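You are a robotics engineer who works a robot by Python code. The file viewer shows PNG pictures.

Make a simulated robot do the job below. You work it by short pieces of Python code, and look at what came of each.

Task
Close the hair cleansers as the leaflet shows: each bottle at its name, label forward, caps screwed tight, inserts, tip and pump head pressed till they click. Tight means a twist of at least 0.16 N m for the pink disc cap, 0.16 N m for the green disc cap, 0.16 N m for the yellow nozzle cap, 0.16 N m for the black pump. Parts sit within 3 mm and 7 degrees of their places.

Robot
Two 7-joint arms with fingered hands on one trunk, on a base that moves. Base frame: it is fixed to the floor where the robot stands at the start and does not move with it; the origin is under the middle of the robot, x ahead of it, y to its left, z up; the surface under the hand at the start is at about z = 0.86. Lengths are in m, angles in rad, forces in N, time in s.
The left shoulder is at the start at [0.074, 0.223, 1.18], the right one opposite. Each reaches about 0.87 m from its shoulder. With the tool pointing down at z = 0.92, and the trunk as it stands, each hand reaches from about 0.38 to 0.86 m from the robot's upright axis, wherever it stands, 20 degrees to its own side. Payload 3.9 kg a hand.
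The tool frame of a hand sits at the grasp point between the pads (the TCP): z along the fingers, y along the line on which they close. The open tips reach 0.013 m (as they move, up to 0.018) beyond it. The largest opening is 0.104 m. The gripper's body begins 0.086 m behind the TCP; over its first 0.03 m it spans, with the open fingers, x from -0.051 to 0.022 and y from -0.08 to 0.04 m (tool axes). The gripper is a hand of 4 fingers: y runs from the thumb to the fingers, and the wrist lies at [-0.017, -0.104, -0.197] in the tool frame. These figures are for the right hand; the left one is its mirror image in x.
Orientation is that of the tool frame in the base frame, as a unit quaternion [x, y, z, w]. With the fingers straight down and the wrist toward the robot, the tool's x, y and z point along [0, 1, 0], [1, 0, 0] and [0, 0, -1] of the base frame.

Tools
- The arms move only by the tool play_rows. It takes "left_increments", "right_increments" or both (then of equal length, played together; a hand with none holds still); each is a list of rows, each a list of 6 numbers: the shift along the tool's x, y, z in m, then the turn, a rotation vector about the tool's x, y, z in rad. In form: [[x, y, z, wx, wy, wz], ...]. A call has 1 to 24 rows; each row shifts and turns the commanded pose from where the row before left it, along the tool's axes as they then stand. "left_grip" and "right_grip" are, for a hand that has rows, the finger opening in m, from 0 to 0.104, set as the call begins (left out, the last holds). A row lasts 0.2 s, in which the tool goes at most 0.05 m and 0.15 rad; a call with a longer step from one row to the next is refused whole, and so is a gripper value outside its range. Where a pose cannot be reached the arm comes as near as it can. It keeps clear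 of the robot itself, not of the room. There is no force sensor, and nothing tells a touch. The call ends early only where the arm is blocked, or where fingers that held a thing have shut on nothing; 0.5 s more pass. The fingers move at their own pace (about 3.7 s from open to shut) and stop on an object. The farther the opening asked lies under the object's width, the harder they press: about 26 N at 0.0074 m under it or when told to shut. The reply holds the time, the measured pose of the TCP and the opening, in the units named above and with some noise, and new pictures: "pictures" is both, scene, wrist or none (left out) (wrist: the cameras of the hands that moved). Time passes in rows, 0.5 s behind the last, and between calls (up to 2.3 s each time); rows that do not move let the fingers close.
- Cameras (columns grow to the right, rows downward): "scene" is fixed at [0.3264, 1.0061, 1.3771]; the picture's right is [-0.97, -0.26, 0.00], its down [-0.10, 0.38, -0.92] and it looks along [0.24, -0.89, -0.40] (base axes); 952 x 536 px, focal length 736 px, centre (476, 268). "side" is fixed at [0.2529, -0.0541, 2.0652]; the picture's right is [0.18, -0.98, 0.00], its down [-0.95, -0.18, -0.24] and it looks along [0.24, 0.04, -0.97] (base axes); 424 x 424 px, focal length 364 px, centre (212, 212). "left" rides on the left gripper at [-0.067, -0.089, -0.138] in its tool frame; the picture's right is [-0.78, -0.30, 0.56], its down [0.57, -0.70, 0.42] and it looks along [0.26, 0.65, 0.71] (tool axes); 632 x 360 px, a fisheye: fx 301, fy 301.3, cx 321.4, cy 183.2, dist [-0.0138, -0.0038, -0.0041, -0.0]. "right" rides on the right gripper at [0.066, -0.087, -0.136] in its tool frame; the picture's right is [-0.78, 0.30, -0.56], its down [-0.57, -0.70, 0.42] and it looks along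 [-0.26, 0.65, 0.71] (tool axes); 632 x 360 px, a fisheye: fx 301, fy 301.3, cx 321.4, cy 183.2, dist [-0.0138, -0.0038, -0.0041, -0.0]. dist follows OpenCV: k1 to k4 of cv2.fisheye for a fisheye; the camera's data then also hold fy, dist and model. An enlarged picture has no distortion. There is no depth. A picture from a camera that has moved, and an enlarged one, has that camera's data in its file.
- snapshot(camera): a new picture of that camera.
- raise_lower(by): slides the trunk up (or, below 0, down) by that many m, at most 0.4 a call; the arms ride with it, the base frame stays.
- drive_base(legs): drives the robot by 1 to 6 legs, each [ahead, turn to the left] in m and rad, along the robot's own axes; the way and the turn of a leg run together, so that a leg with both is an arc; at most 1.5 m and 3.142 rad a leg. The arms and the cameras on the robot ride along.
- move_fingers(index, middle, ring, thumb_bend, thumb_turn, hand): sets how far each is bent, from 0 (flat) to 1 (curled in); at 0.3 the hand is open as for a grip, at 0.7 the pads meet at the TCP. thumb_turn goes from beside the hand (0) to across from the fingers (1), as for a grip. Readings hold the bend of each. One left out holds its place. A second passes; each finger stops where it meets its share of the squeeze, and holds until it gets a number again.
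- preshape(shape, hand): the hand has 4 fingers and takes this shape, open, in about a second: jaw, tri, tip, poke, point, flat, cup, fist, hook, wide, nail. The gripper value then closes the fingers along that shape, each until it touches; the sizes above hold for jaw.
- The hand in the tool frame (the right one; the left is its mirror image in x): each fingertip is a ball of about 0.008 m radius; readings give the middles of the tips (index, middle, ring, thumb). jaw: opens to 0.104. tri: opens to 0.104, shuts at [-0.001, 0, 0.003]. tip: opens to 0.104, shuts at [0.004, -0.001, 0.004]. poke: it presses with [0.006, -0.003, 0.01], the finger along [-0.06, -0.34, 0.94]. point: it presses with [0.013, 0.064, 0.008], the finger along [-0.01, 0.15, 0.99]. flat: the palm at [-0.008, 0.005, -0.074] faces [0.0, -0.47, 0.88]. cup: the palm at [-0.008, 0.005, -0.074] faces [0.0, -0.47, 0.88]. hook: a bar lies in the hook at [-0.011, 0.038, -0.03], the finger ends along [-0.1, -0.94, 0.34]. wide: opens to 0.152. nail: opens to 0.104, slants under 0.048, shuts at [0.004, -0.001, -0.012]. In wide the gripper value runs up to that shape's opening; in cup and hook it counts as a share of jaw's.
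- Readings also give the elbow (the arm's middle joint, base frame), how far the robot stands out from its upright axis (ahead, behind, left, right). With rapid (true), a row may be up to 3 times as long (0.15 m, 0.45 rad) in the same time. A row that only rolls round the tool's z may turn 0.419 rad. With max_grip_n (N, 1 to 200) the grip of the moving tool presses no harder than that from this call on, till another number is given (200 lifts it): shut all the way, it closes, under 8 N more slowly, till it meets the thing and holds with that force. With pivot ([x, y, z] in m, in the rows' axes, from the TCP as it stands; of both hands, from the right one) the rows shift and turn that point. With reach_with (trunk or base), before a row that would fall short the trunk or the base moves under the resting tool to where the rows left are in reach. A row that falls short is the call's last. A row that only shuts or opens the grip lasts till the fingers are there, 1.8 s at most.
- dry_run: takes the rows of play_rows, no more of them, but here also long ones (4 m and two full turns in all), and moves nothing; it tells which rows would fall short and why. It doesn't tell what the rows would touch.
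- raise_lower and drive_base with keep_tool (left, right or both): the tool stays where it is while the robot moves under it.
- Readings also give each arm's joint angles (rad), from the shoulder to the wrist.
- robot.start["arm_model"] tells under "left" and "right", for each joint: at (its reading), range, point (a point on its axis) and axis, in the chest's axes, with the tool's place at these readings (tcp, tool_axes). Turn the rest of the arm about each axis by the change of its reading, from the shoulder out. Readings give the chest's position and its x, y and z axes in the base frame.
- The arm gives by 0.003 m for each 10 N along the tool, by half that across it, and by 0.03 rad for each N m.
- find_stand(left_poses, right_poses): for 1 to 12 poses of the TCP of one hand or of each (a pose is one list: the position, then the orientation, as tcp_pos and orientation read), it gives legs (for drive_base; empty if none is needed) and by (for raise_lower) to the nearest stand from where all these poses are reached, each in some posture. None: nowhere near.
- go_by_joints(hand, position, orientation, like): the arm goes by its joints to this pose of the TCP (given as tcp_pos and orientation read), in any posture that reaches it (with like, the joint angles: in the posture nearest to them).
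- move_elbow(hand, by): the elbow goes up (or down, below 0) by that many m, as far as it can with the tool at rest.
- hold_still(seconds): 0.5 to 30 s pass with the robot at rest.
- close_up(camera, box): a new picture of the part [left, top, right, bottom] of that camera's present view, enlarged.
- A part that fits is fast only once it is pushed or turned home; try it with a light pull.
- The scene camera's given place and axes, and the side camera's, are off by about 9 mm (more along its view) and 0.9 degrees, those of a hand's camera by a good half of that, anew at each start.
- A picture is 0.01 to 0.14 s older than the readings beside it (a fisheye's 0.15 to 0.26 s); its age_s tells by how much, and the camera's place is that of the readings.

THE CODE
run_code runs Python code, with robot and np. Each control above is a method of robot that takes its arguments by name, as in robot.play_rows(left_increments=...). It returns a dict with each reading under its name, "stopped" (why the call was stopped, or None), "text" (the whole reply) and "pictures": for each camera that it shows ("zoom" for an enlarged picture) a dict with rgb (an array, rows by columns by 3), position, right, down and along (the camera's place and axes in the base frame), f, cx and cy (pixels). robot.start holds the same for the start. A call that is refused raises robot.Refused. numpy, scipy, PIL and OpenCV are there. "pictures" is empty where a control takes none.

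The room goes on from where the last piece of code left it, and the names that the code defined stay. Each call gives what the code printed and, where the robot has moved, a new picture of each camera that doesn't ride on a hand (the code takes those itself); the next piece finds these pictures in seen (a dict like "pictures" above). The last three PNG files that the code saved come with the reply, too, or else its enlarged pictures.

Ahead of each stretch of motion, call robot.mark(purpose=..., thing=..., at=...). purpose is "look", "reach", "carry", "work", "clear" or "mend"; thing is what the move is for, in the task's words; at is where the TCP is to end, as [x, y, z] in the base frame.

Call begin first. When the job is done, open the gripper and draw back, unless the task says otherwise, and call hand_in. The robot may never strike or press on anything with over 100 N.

Request:
begin()

```text
The code runs in /workdir/runs/start0.
time_s: 0.0
left_tcp_pos: [0.4695, 0.3457, 1.1276]
left_orientation: [0.707, 0.707, 0.001, 0.0]
left_grip_width: 0.1037
left_shape: jaw
left_bend: [0.3, 0.3, 0.3, 0.3, 0.98]
left_fingertips: [[-0.0116, 0.0589, 0.0027], [0.01, 0.0597, 0.0038], [0.0347, 0.06, -0.0006], [-0.0001, -0.0597, 0.0008]]
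left_joint angles: [0.215, 1.157, 0.361, 2.347, 1.196, -1.77, 0.63]
left_elbow: [0.141, 0.4875, 1.0851]
right_tcp_pos: [0.6, -0.166, 1.1583]
right_orientation: [0.707, 0.707, 0.0, 0.0]
right_grip_width: 0.1037
right_shape: jaw
right_bend: [0.3, 0.3, 0.3, 0.3, 0.98]
right_fingertips: [[0.0115, 0.0592, 0.0028], [-0.011, 0.0589, 0.004], [-0.0356, 0.0593, -0.0004], [0.0002, -0.0595, 0.001]]
right_joint angles: [1.257, 1.131, -0.641, 1.648, -1.95, 1.58, -2.464]
right_elbow: [0.2964, -0.4222, 1.2134]
trunk travel left (down, up): [-0.633, 0.307]
robot x, y, heading: [-0.0023, 0.0044, 0.001]
stands out: [0.676, 0.235, 0.568, 0.501]
chest position: [-0.0007, 0.0002, 1.1807]
chest axes: [[1.0, 0.0, -0.0002], [0.0, 1.0, 0.0], [0.0002, 0.0, 1.0]]
at 0 s; pictures: scene, side
```

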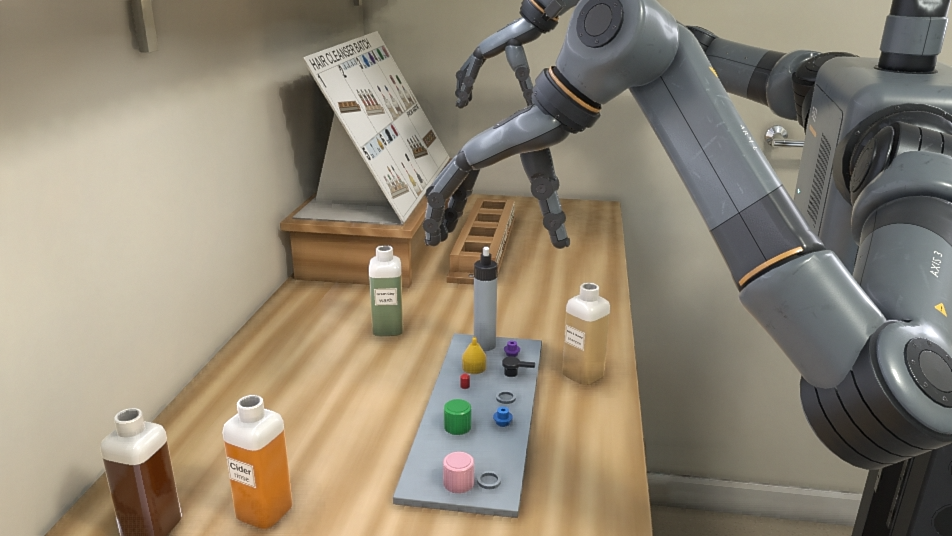

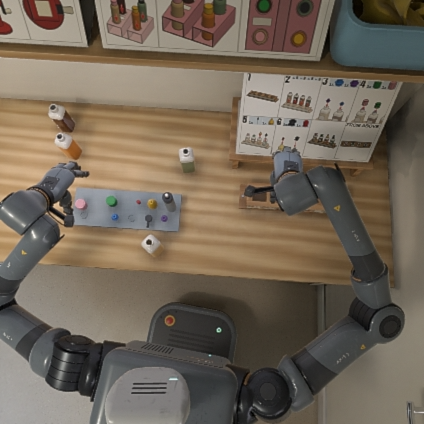

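```python
from PIL import Image
import json
def save(p,name):
    Image.fromarray(p['rgb']).save(name)
print(robot.start.keys())
print(robot.start['arm_model'])
for k,v in robot.start['pictures'].items():
    print(k,{a:b for a,b in v.items() if a!='rgb'},v['rgb'].shape)
z=robot.close_up(camera='side',box=[230,60,400,175])
print(z['text']); print({a:b for a,b in z['pictures']['zoom'].items() if a!='rgb'})
save(z['pictures']['zoom'],'a.png')
z=robot.snapshot(camera='right'); save(z['pictures']['right'],'b.png'); print({a:b for a,b in z['pictures']['right'].items() if a!='rgb'})
z=robot.snapshot(camera='left'); save(z['pictures']['left'],'c.png')
```

```text
dict_keys(['stopped', 'text', 'time_s', 'left_tcp_pos', 'left_orientation', 'left_grip_width', 'left_shape', 'left_bend', 'left_fingertips', 'left_joint angles', 'left_elbow', 'right_tcp_pos', 'right_orientation', 'right_grip_width', 'right_shape', 'right_bend', 'right_fingertips', 'right_joint angles', 'right_elbow', 'trunk travel left (down, up)', 'robot x, y, heading', 'stands out', 'chest position', 'chest axes', 'pictures', 'arm_model'])
{'left': {'at': [0.21502, 1.15628, 0.36041, 2.34694, 1.19625, -1.76941, 0.62989], 'range': [[-1.15192, 2.96706], [-0.40143, 2.56563], [-2.56563, 2.56563], [0.03491, 2.51327], [-2.86234, 2.86234], [-2.00713, 2.00713], [-3.00197, 3.00197]], 'point': [[0.0698, 0.1535, 0.0001], [0.0742, 0.2229, 0.0005], [0.0863, 0.3019, -0.0331], [0.1402, 0.4888, -0.0966], [0.2171, 0.4469, -0.0251], [0.3651, 0.3628, 0.1438], [0.3982, 0.3628, 0.0999]], 'axis': [[0.0001, -0.9553, -0.2956], [0.9769, -0.0631, 0.204], [-0.1399, -0.9109, 0.3883], [0.4955, -0.4039, -0.769], [-0.5138, 0.5776, -0.6344], [-0.4705, -0.808, -0.3546], [-0.6019, 0.0, 0.7985]], 'slides': [False, False, False, False, False, False, False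], 'tcp': [0.4696, 0.346, -0.0527], 'tool_axes': [[0.0, 1.0, 0.0001], [1.0, 0.0, 0.0002], [0.0002, 0.0001, -1.0]]}, 'right': {'at': [1.25716, 1.13132, -0.64071, 1.64759, -1.94971, 1.58022, -2.46406], 'range': [[-1.15192, 2.96706], [-0.40143, 2.56563], [-2.56563, 2.56563], [0.03491, 2.51327], [-2.86234, 2.86234], [-2.00713, 2.00713], [-3.00197, 3.00197]], 'point': [[0.0698, -0.1536, 0.0001], [0.0893, -0.2189, 0.0136], [0.1449, -0.2855, 0.0154], [0.2946, -0.4238, 0.0337], [0.3824, -0.3769, 0.0873], [0.4943, -0.1836, 0.1746], [0.5274, -0.1836, 0.1306]], 'axis': [[-0.0001, -0.9554, 0.2955], [-0.3083, -0.2811, -0.9088], [0.6411, -0.7672, 0.0198], [-0.3792, -0.2942, 0.8773], [0.6162, 0.6271, 0.4766], [-0.5011, 0.7789, -0.377], [0.6018, 0.0006, -0.7987]], 'slides': [False, False, False, False, False, False, False], 'tcp': [0.5987, -0.1667, -0.022], 'tool_axes': [[-0.0005, 1.0, 0.0003], [1.0, 0.0005, -0.0001], [-0.0001, 0.0003, -1.0]]}}
scene {'position': array([0.3264, 1.0061, 1.3771]), 'right': array([-0.9651, -0.2619,  0.    ]), 'down': array([-0.1036,  0.382 , -0.9184]), 'along': array([ 0.2405, -0.8863, -0.3958]), 'f': 736.3, 'cx': 476.0, 'cy': 268.0, 'age_s': 0.05} (536, 952, 3)
right {'position': array([ 0.5117, -0.0995,  1.2928]), 'right': array([ 0.2961, -0.7759,  0.557 ]), 'down': array([-0.7013, -0.5725, -0.4247]), 'along': array([ 0.6485, -0.2649, -0.7136]), 'f': 301.0, 'cx': 321.4, 'cy': 183.2, 'fy': 301.3, 'dist': array([-0.0138, -0.0038, -0.0041, -0.    ]), 'model': 'fisheye', 'age_s': 0.17} (360, 632, 3)
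left {'position': array([0.3813, 0.2783, 1.2662]), 'right': array([-0.2968, -0.7748, -0.5582]), 'down': array([-0.7006,  0.5739, -0.4241]), 'along': array([ 0.649 ,  0.2652, -0.7131]), 'f': 301.0, 'cx': 321.4, 'cy': 183.2, 'fy': 301.3, 'dist': array([-0.0138, -0.0038, -0.0041, -0.    ]), 'model': 'fisheye', 'age_s': 0.238} (360, 632, 3)
side {'position': array([ 0.2529, -0.0541,  2.0652]), 'right': array([ 0.1805, -0.9836,  0.    ]), 'down': array([-0.9546, -0.1752, -0.2408]), 'along': array([ 0.2369,  0.0435, -0.9706]), 'f': 364.5, 'cx': 212.0, 'cy': 212.0, 'age_s': 0.042} (424, 424, 3)
2.49 times; it has an f, cx and cy of its own
{'position': array([ 0.2529, -0.0541,  2.0652]), 'right': array([ 0.1805, -0.9836,  0.    ]), 'down': array([-0.9546, -0.1752, -0.2408]), 'along': array([ 0.2369,  0.0435, -0.9706]), 'f': 909.2, 'cx': -44.9, 'cy': 447.7, 'age_s': 0.042}
{'position': array([ 0.5117, -0.0995,  1.2928]), 'right': array([ 0.2961, -0.7759,  0.557 ]), 'down': array([-0.7013, -0.5725, -0.4247]), 'along': array([ 0.6485, -0.2649, -0.7136]), 'f': 301.0, 'cx': 321.4, 'cy': 183.2, 'fy': 301.3, 'dist': array([-0.0138, -0.0038, -0.0041, -0.    ]), 'model': 'fisheye', 'age_s': 0.17}
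at 0 s; pictures: a.png, b.png, c.png
```

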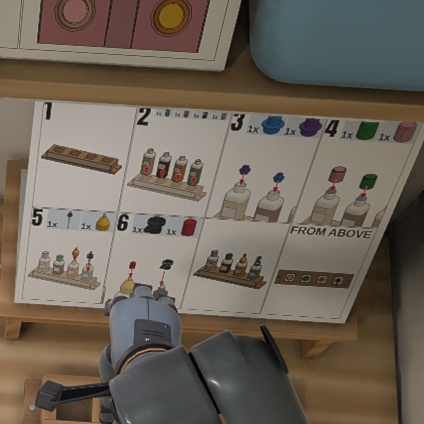

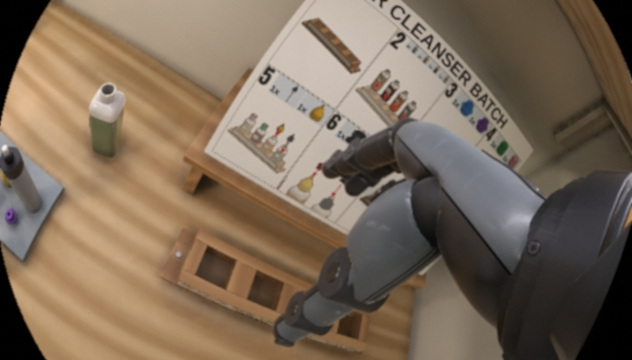

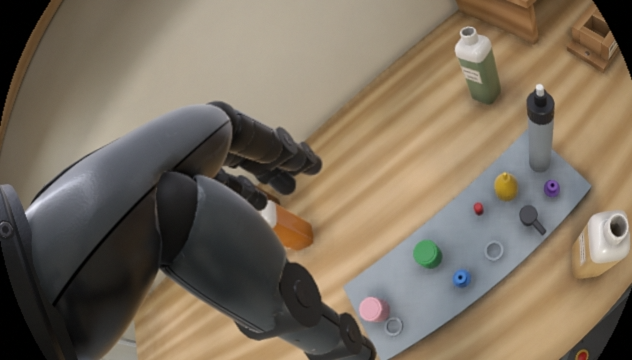

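```python
def zoom(cam,box,name=None,scale=1):
    z=robot.close_up(camera=cam,box=box); p=z['pictures']['zoom']
    if name:
        im=Image.fromarray(p['rgb'])
        if scale!=1: im=im.resize((int(im.width*scale),int(im.height*scale)),Image.LANCZOS)
        im.save(name)
    return p
def montage(ps,name,cols=2,scale=1):
    ims=[Image.fromarray(p['rgb']) for p in ps]
    ims=[i.resize((int(i.width*scale),int(i.height*scale)),Image.LANCZOS) for i in ims]
    w=max(i.width for i in ims);h=max(i.height for i in ims)
    rows=(len(ims)+cols-1)//cols
    M=Image.new('RGB',(w*cols,h*rows))
    for k,i in enumerate(ims): M.paste(i,((k%cols)*w,(k//cols)*h))
    M.save(name)
ps=[zoom('side',b) for b in ([235,68,295,128],[275,68,335,128],[310,68,370,128],[345,68,405,128])]
montage(ps,'a.png',2,1.6)
ps=[zoom('side',b) for b in ([233,108,293,168],[265,108,325,168],[295,108,355,168],[330,108,390,168])]
montage(ps,'b.png',2,1.6)
p=zoom('right',[190,0,470,230],'c.png',2)
print(p['rgb'].shape)
```

```text
(632, 632, 3)
at 0 s; pictures: a.png, b.png, c.png
```

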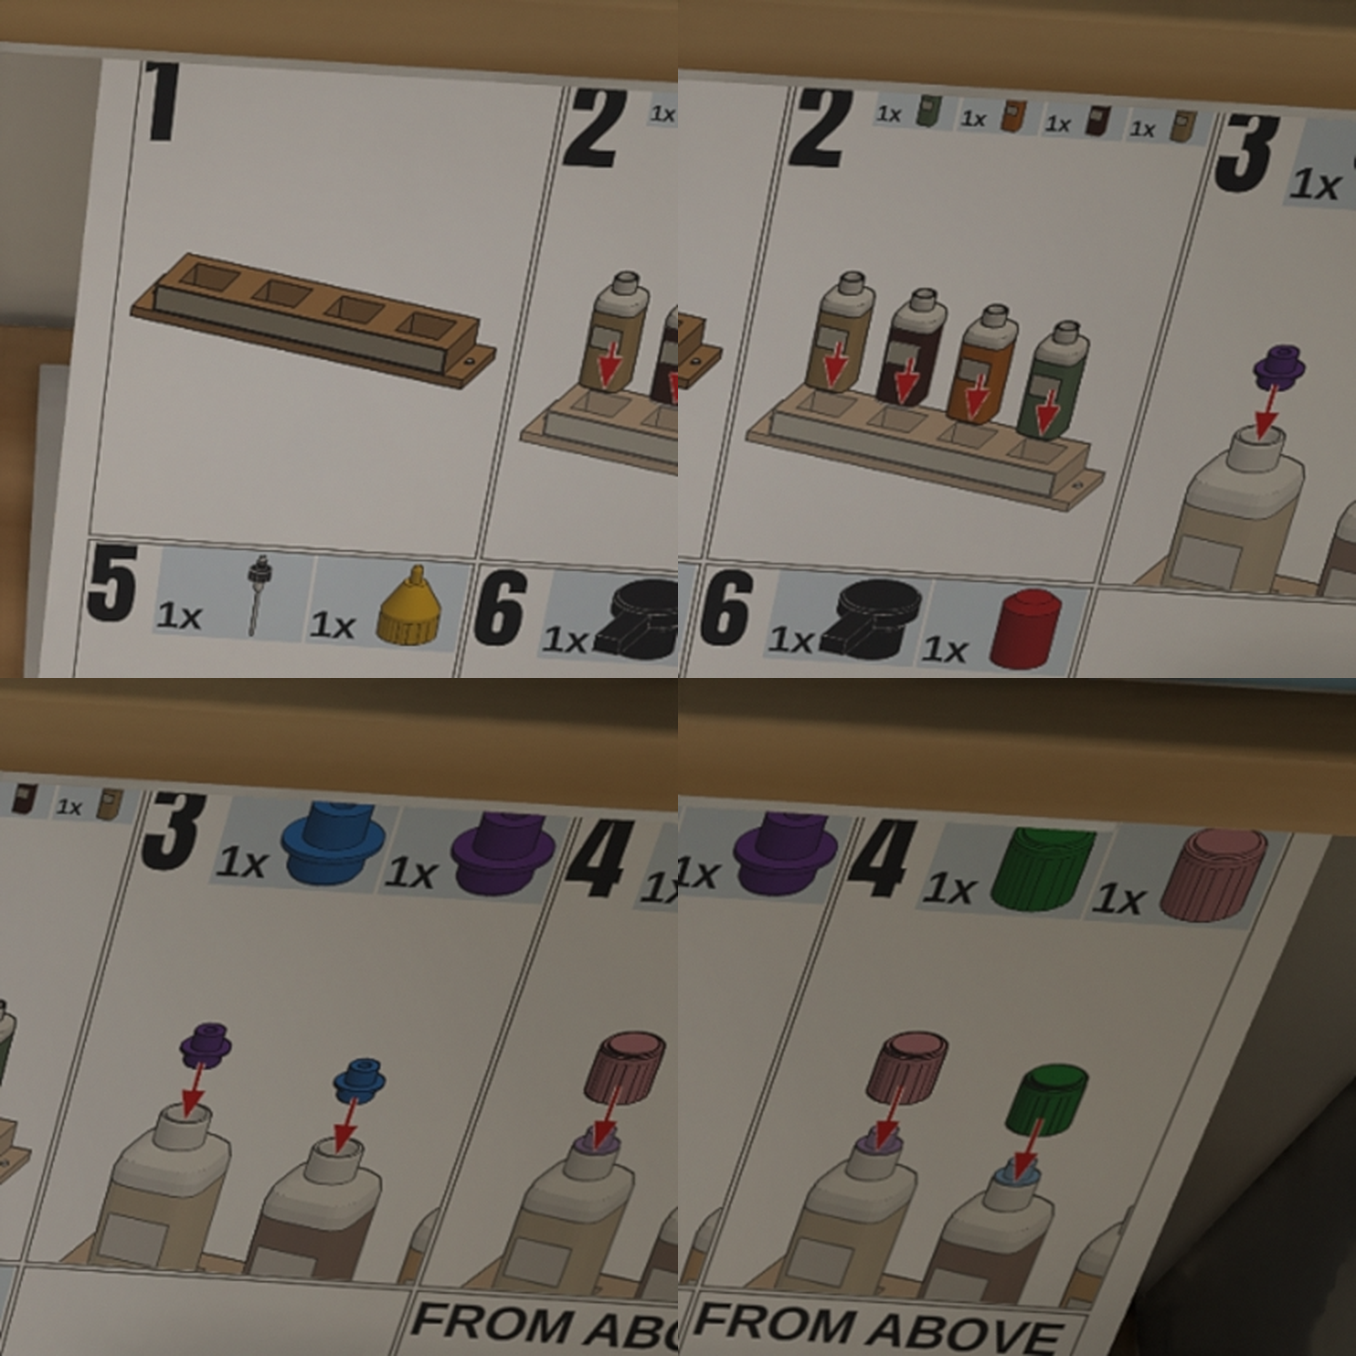

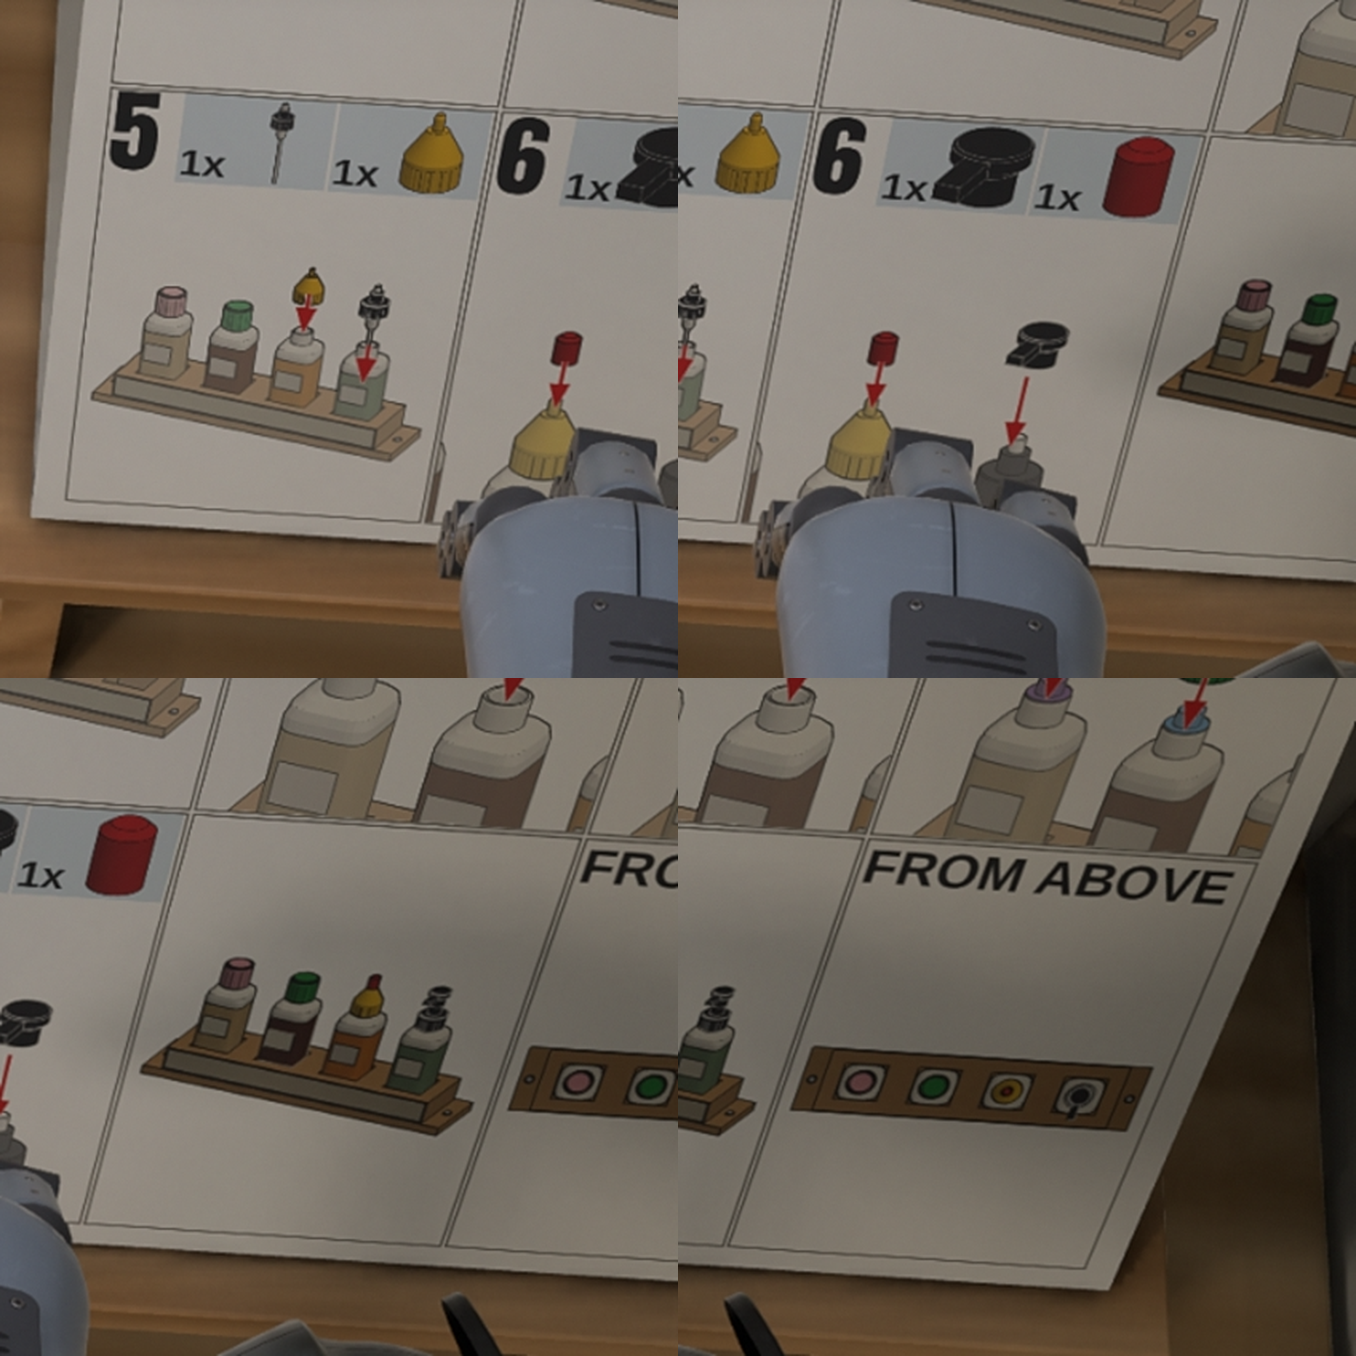

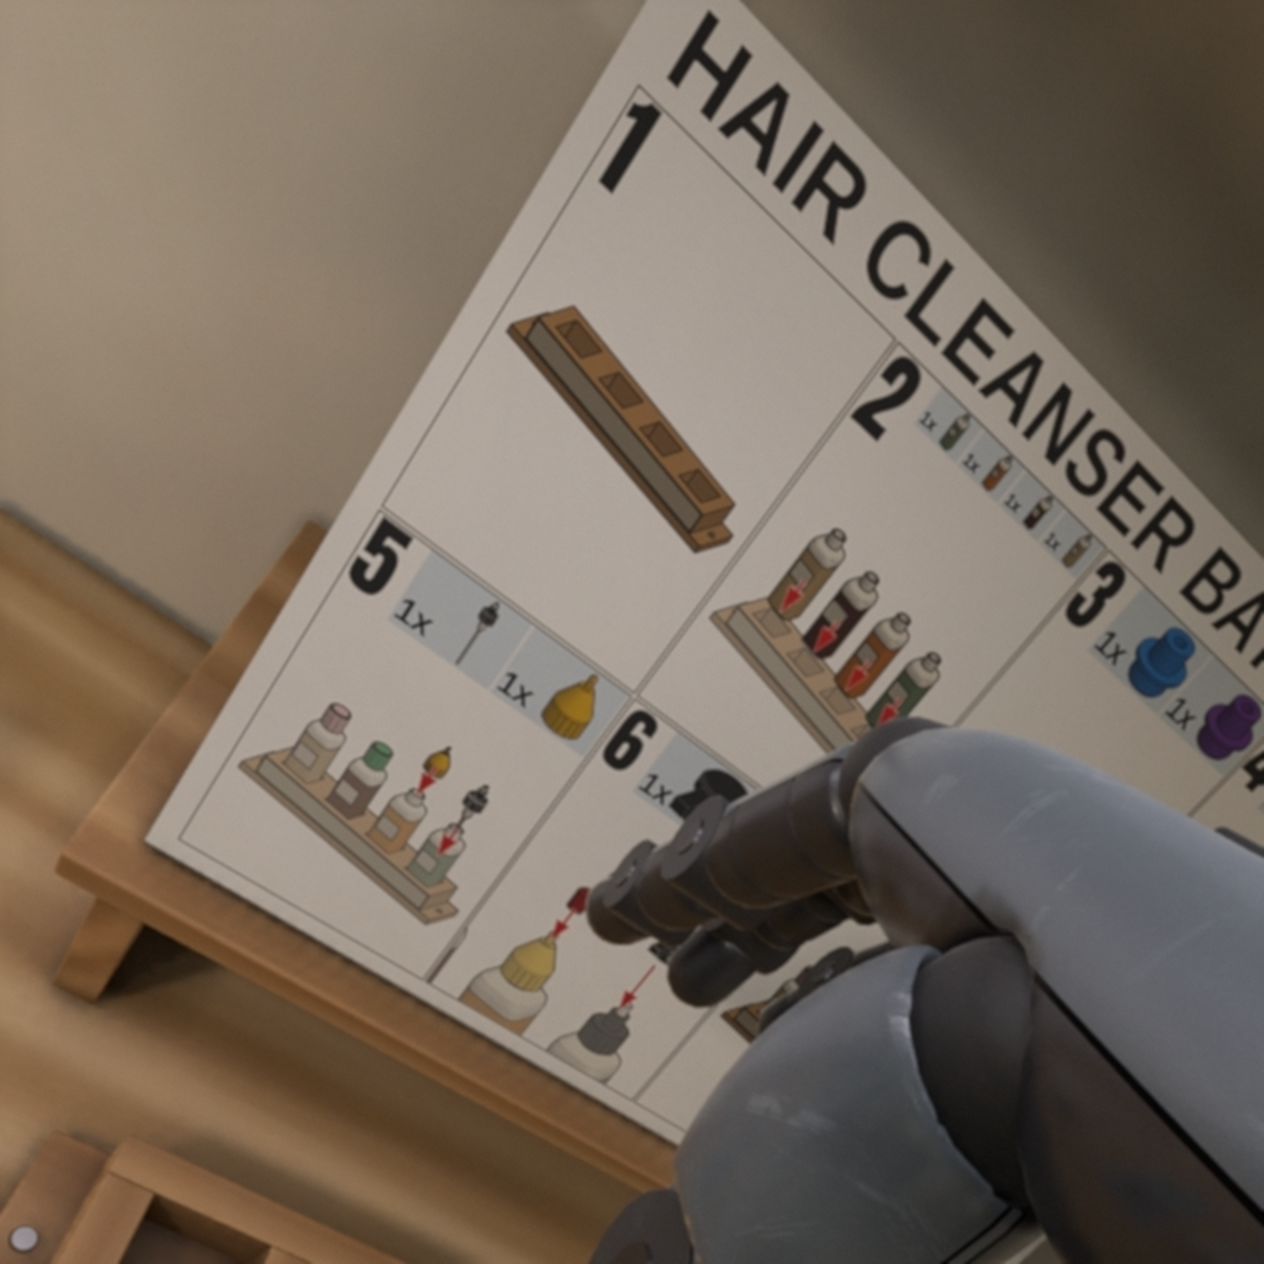

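```python
P={}
P['sc_tray']=zoom('scene',[380,230,640,530],'a.png',1.3)
P['side_tray']=zoom('side',[65,170,195,270],'b.png',2.5)
P['l_tray']=zoom('left',[400,60,632,320],'c.png',2)
for k in P: print(k,P[k]['rgb'].shape,{a:b for a,b in P[k].items() if a!='rgb'})
```

```text
sc_tray (536, 952, 3) {'position': array([0.3264, 1.0061, 1.3771]), 'right': array([-0.9651, -0.2619,  0.    ]), 'down': array([-0.1036,  0.382 , -0.9184]), 'along': array([ 0.2405, -0.8863, -0.3958]), 'f': 1315.6, 'cx': 415.3, 'cy': 67.9, 'age_s': 0.05}
side_tray (424, 424, 3) {'position': array([ 0.2529, -0.0541,  2.0652]), 'right': array([ 0.1805, -0.9836,  0.    ]), 'down': array([-0.9546, -0.1752, -0.2408]), 'along': array([ 0.2369,  0.0435, -0.9706]), 'f': 1188.9, 'cx': 479.4, 'cy': 185.9, 'age_s': 0.042}
l_tray (632, 632, 3) {'position': array([0.3813, 0.2783, 1.2662]), 'right': array([-0.2968, -0.7748, -0.5582]), 'down': array([-0.7006,  0.5739, -0.4241]), 'along': array([ 0.649 ,  0.2652, -0.7131]), 'f': 147.3, 'cx': 315.8, 'cy': 315.8, 'age_s': 0.238}
at 0 s; pictures: a.png, b.png, c.png
```

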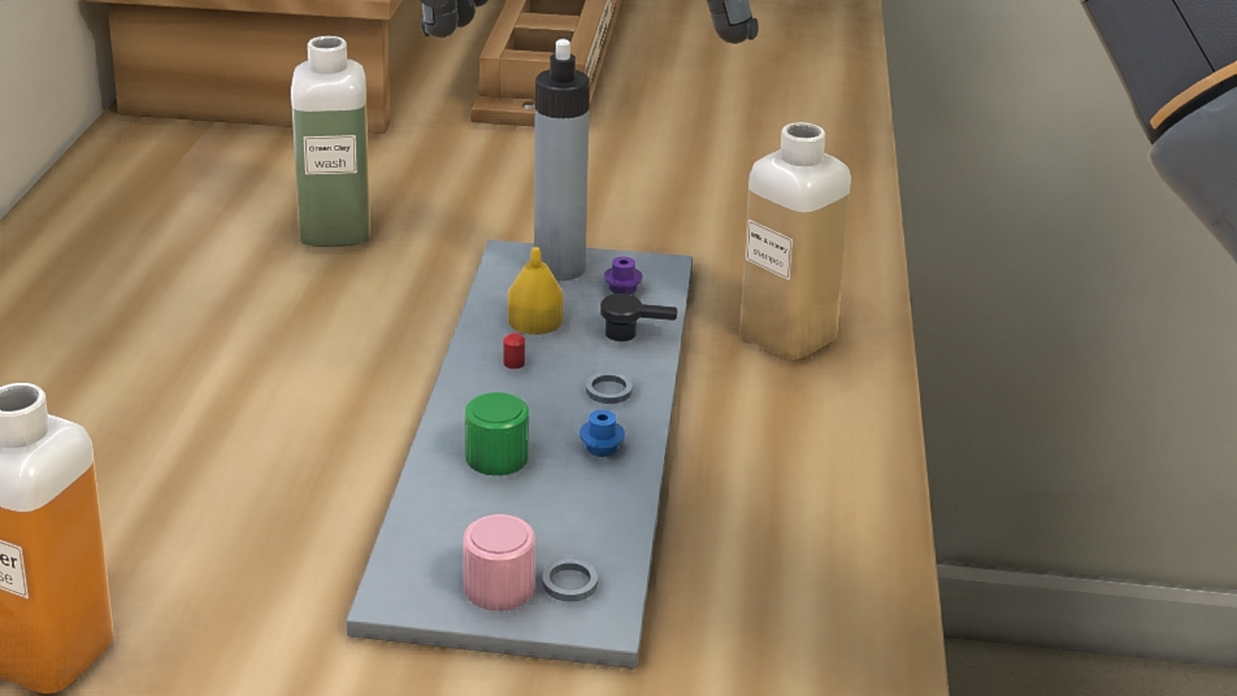

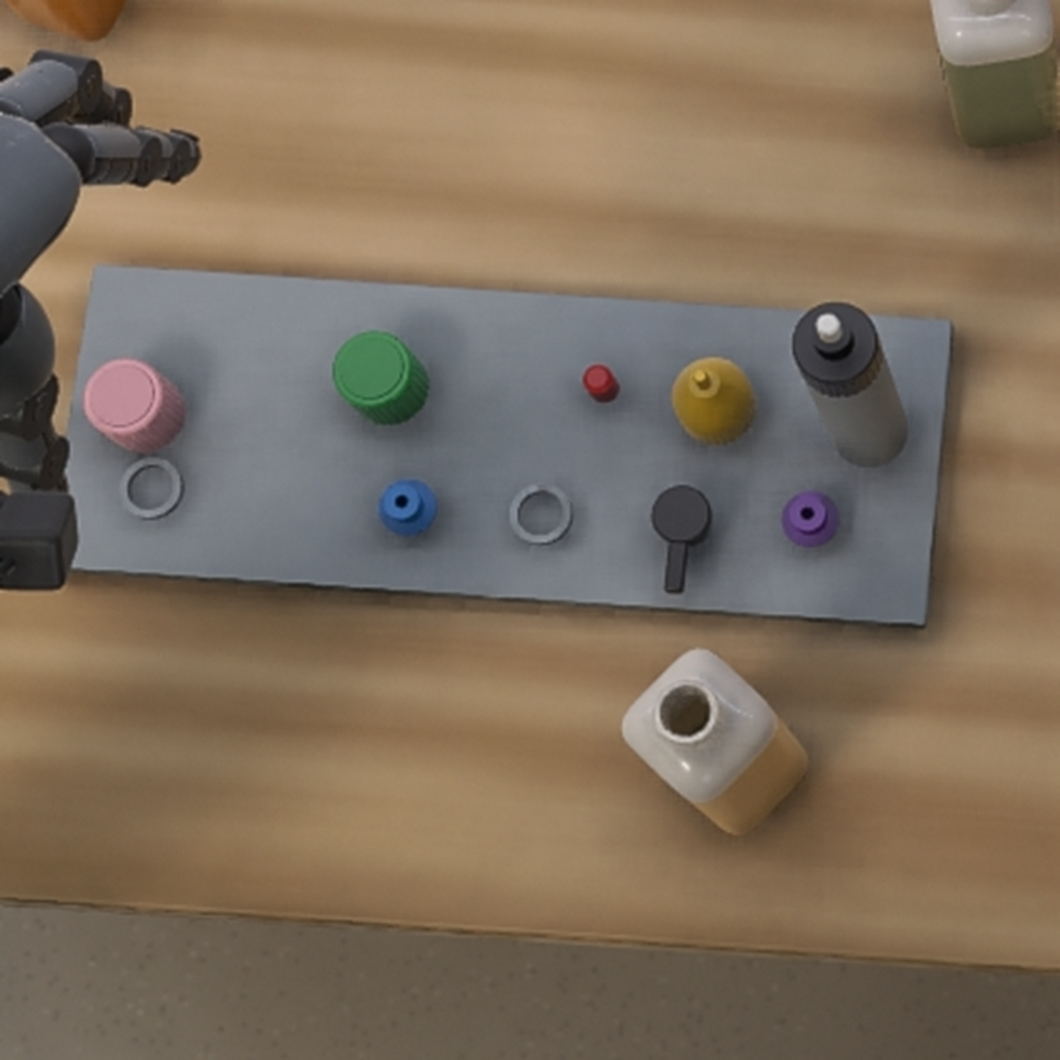

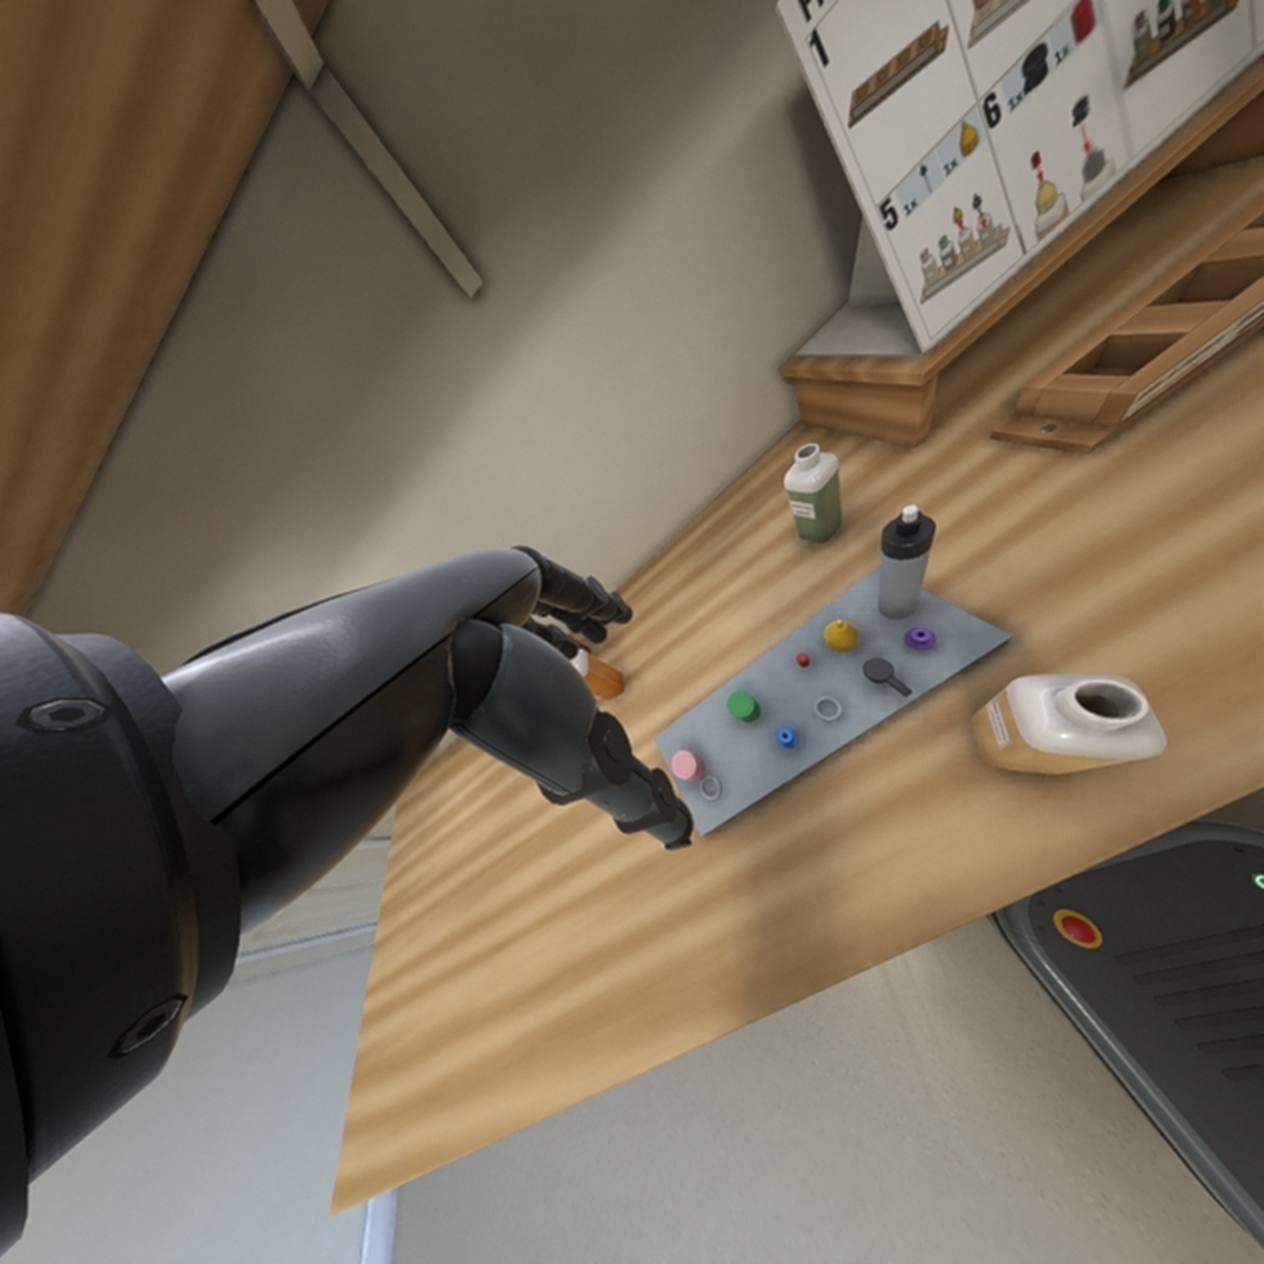

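```python
P['side_b12']=zoom('side',[30,95,100,165])
P['side_g']=zoom('side',[152,125,222,195])
P['side_t']=zoom('side',[116,205,186,275])
P['side_r']=zoom('side',[230,160,300,230])
montage([P[k] for k in ('side_b12','side_g','side_t','side_r')],'a.png',2,1.5)
P['sc_b12']=zoom('scene',[70,385,330,535],'b.png',1.5)
P['sc_rack']=zoom('scene',[400,190,570,290],'c.png',1.5)
```

```text
at 0 s; pictures: a.png, b.png, c.png
```

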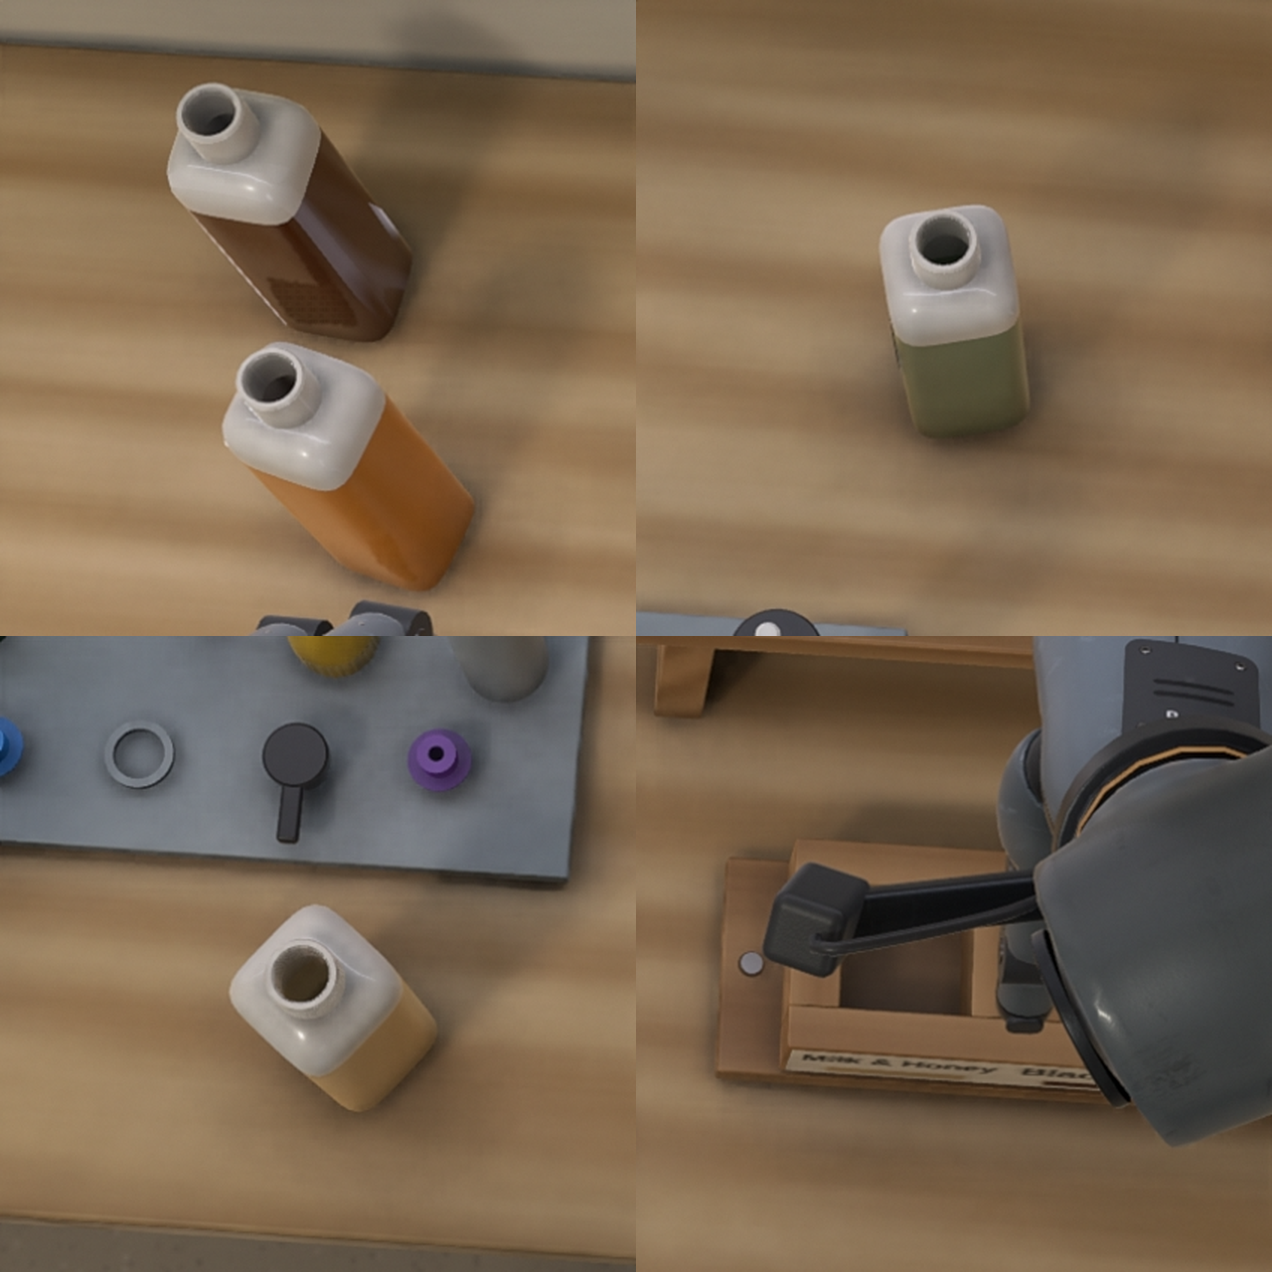

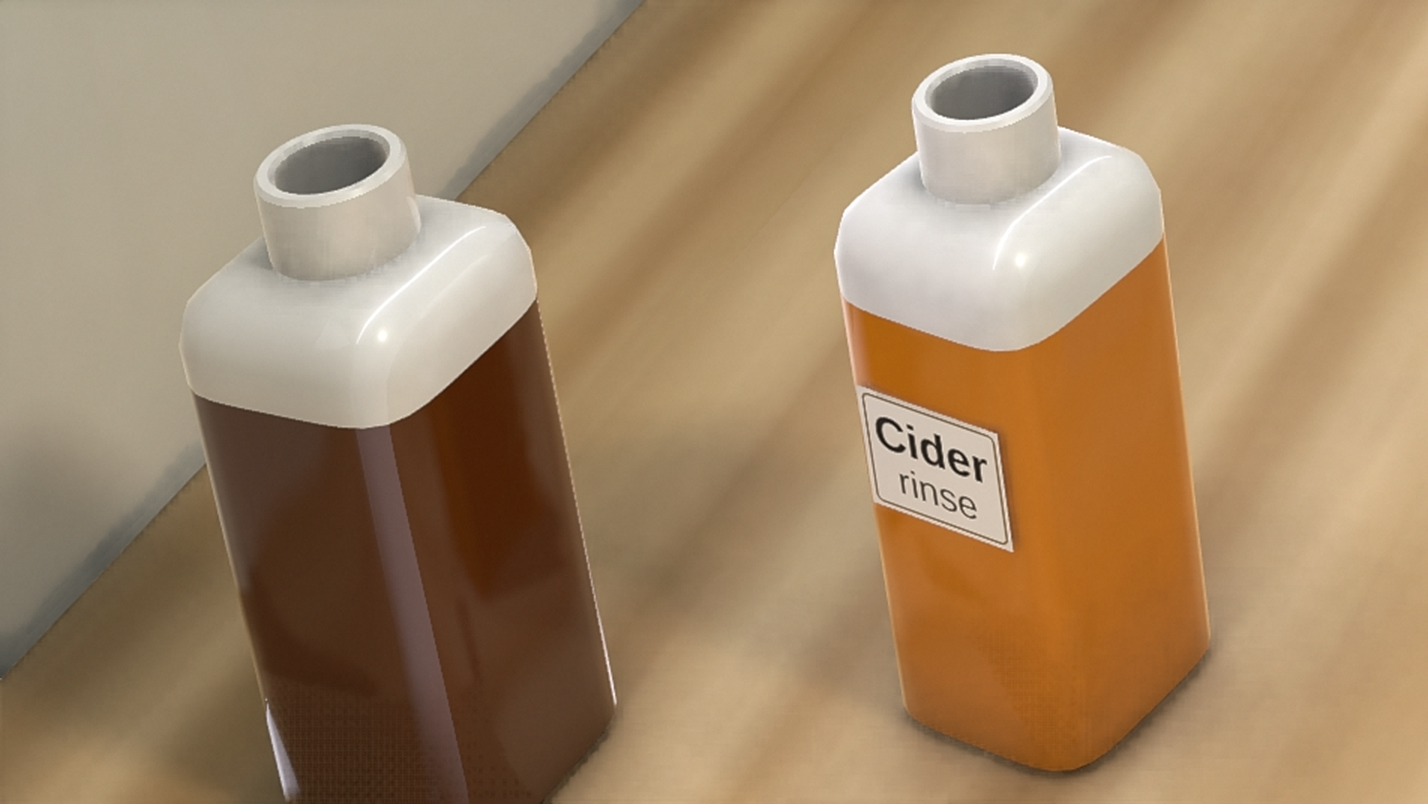

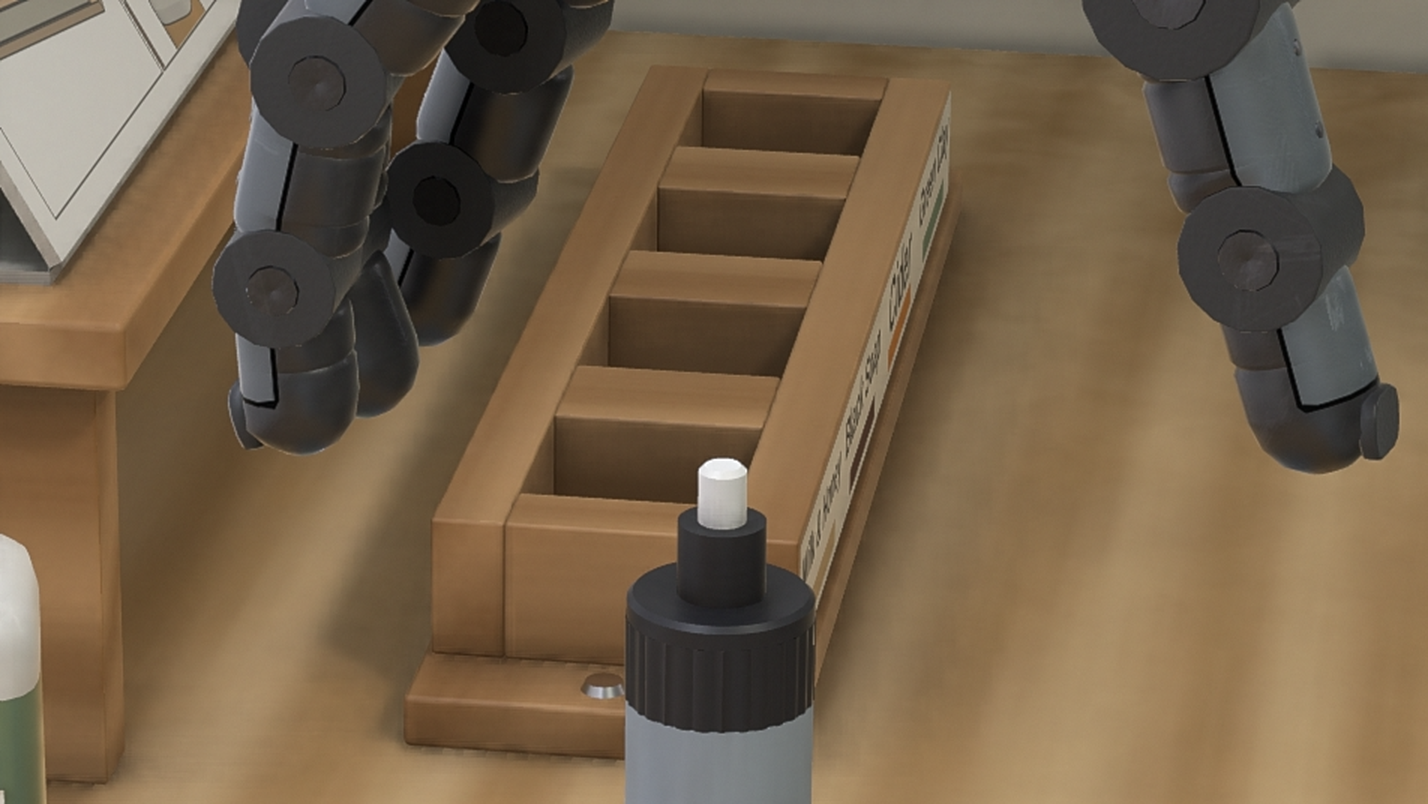

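```python
import cv2
from scipy.spatial.transform import Rotation as Rot, Slerp
from scipy.optimize import least_squares
from PIL import ImageDraw
def camR(p):
    M=np.array([p['right'],p['down'],p['along']]).T
    u,s,vt=np.linalg.svd(M); return u@vt
def proj(p,X):
    X=np.atleast_2d(np.array(X,float)); Y=(X-p['position'])@camR(p)
    if p.get('model')=='fisheye':
        r=np.hypot(Y[:,0],Y[:,1]); th=np.arctan2(r,Y[:,2]); k=p['dist']
        td=th*(1+k[0]*th**2+k[1]*th**4+k[2]*th**6+k[3]*th**8)
        return np.c_[p['f']*td*Y[:,0]/r+p['cx'],p['fy']*td*Y[:,1]/r+p['cy']]
    return np.c_[p['f']*Y[:,0]/Y[:,2]+p['cx'],p['f']*Y[:,1]/Y[:,2]+p['cy']]
def ray(p,uv):
    u,v=uv
    if p.get('model')=='fisheye':
        a=(u-p['cx'])/p['f'];b=(v-p['cy'])/p['fy'];td=np.hypot(a,b);th=td;k=p['dist']
        for _ in range(20): th=td/(1+k[0]*th**2+k[1]*th**4+k[2]*th**6+k[3]*th**8)
        d=np.array([np.sin(th)*a/td,np.sin(th)*b/td,np.cos(th)])
    else: d=np.array([(u-p['cx'])/p['f'],(v-p['cy'])/p['f'],1])
    d=camR(p)@d; return d/np.linalg.norm(d)
def onz(p,uv,z):
    d=ray(p,uv); return p['position']+d*(z-p['position'][2])/d[2]
def tri(obs):
    A=np.zeros((3,3));b=np.zeros(3)
    for p,uv in obs:
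        d=ray(p,uv);M=np.eye(3)-np.outer(d,d);A+=M;b+=M@p['position']
    X=np.linalg.solve(A,b)
    return X,[float(np.linalg.norm(np.cross(X-p['position'],ray(p,uv)))) for p,uv in obs]
np.set_printoptions(precision=4,suppress=True,linewidth=160)
S0=robot.start['pictures']
G={}
G['blue']=tri([(P['sc_tray'],np.array([602,417])/1.3),(P['side_tray'],np.array([401,501])/2.5),(P['l_tray'],np.array([786,735])/2)])
G['purple']=tri([(P['sc_tray'],np.array([624,262])/1.3),(P['side_tray'],np.array([807,514])/2.5),(P['l_tray'],np.array([920,635])/2)])
G['stem']=tri([(P['sc_tray'],np.array([563,42])/1.3),(P['side_tray'],np.array([827,324])/2.5),(P['l_tray'],np.array([910,511])/2)])
G['tan']=tri([(P['sc_tray'],np.array([803,130])/1.3),(P['side_tray'],np.array([685,710])/2.5),(P['l_tray'],np.array([1110,702])/2)])
G['green']=tri([(P['sc_tray'],np.array([327,42])/1.3),(P['side_g'],np.array([943-636,240])/1.5),(P['l_tray'],np.array([807,453])/2)])
G['brown']=tri([(P['sc_b12'],np.array([331,165])/1.5),(P['side_b12'],np.array([210,111])/1.5)])
G['orange']=tri([(P['sc_b12'],np.array([982,91])/1.5),(P['side_b12'],np.array([270,376])/1.5)])
G['pinktop']=tri([(P['sc_tray'],np.array([499,533])/1.3),(P['side_tray'],np.array([123,398])/2.5),(P['l_tray'],np.array([685,765])/2)])
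G['greentop']=tri([(P['sc_tray'],np.array([497,407])/1.3),(P['side_tray'],np.array([372,369])/2.5),(P['l_tray'],np.array([741,704])/2)])
G['redtop']=tri([(P['sc_tray'],np.array([514,338])/1.3),(P['side_tray'],np.array([597,379])/2.5),(P['l_tray'],np.array([802,657])/2)])
G['yeltop']=tri([(P['sc_tray'],np.array([535,249])/1.3),(P['side_tray'],np.array([700,375])/2.5),(P['l_tray'],np.array([840,622])/2)])
G['headtop']=tri([(P['sc_tray'],np.array([621,303])/1.3),(P['side_tray'],np.array([680,513])/2.5),(P['l_tray'],np.array([878,670])/2)])
G['t_nr']=tri([(P['sc_tray'],np.array([692,257])/1.3),(P['side_tray'],np.array([924,622])/2.5),(P['l_tray'],np.array([1011,636])/2)])
G['t_fl']=tri([(P['sc_tray'],np.array([347,622])/1.3),(P['side_tray'],np.array([94,266])/2.5),(P['l_tray'],np.array([656,738])/2)])
G['t_fr']=tri([(P['sc_tray'],np.array([489,241])/1.3),(P['side_tray'],np.array([951,321])/2.5)])
G['screw']=tri([(P['sc_rack'],np.array([603,678])/1.5),(P['side_r'],np.array([751-636,963-636])/1.5),(P['l_tray'],np.array([1048,427])/2)])
for k,v in G.items(): print(k,v[0],np.array(v[1]))
for box in ([440,20,500,80],[290,150,350,210],[500,70,560,130]):
    p=zoom('left',box); print(box,{a:b for a,b in p.items() if a!='rgb'},p['rgb'].shape)
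```

```text
blue [0.4706 0.307  0.8911] [0.0133 0.0082 0.0124]
purple [0.4946 0.1445 0.891 ] [0.0144 0.0076 0.0141]
stem [0.5387 0.1291 1.0202] [0.0121 0.0077 0.0138]
tan [0.3934 0.1553 0.9961] [0.0169 0.0063 0.0158]
green [0.696  0.1031 0.9931] [0.0096 0.0082 0.0136]
brown [0.7632 0.5623 1.0019] [0.0001 0.0001]
orange [0.6705 0.5142 1.0006] [0.0018 0.0018]
pinktop [0.49   0.4255 0.9029] [0.0125 0.0075 0.0107]
greentop [0.5199 0.3291 0.9014] [0.0117 0.0079 0.0113]
redtop [0.5359 0.2411 0.8878] [0.0121 0.0086 0.0123]
yeltop [0.5369 0.1929 0.9178] [0.0126 0.0083 0.0136]
headtop [0.4851 0.1948 0.8922] [0.0143 0.0075 0.014 ]
t_nr [0.4623 0.0917 0.8726] [0.0158 0.0068 0.0155]
t_fl [0.549  0.4642 0.8728] [0.0107 0.0082 0.0106]
t_fr [0.5941 0.1139 0.8707] [0.0071 0.0071]
screw [ 0.6194 -0.0991  0.878 ] [0.0157 0.0066 0.0172]
[440, 20, 500, 80] {'position': array([0.3813, 0.2783, 1.2662]), 'right': array([-0.2968, -0.7748, -0.5582]), 'down': array([-0.7006,  0.5739, -0.4241]), 'along': array([ 0.649 ,  0.2652, -0.7131]), 'f': 1837.1, 'cx': -802.1, 'cy': 1318.8, 'age_s': 0.238} (632, 632, 3)
[290, 150, 350, 210] {'position': array([0.3813, 0.2783, 1.2662]), 'right': array([-0.2968, -0.7748, -0.5582]), 'down': array([-0.7006,  0.5739, -0.4241]), 'along': array([ 0.649 ,  0.2652, -0.7131]), 'f': 2357.6, 'cx': 326.9, 'cy': 341.6, 'age_s': 0.238} (632, 632, 3)
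[500, 70, 560, 130] {'position': array([0.3813, 0.2783, 1.2662]), 'right': array([-0.2968, -0.7748, -0.5582]), 'down': array([-0.7006,  0.5739, -0.4241]), 'along': array([ 0.649 ,  0.2652, -0.7131]), 'f': 1472.0, 'cx': -1013.6, 'cy': 856.7, 'age_s': 0.238} (632, 632, 3)
at 0 s; pictures: 023_zoom.png, 024_zoom.png, 025_zoom.png
```

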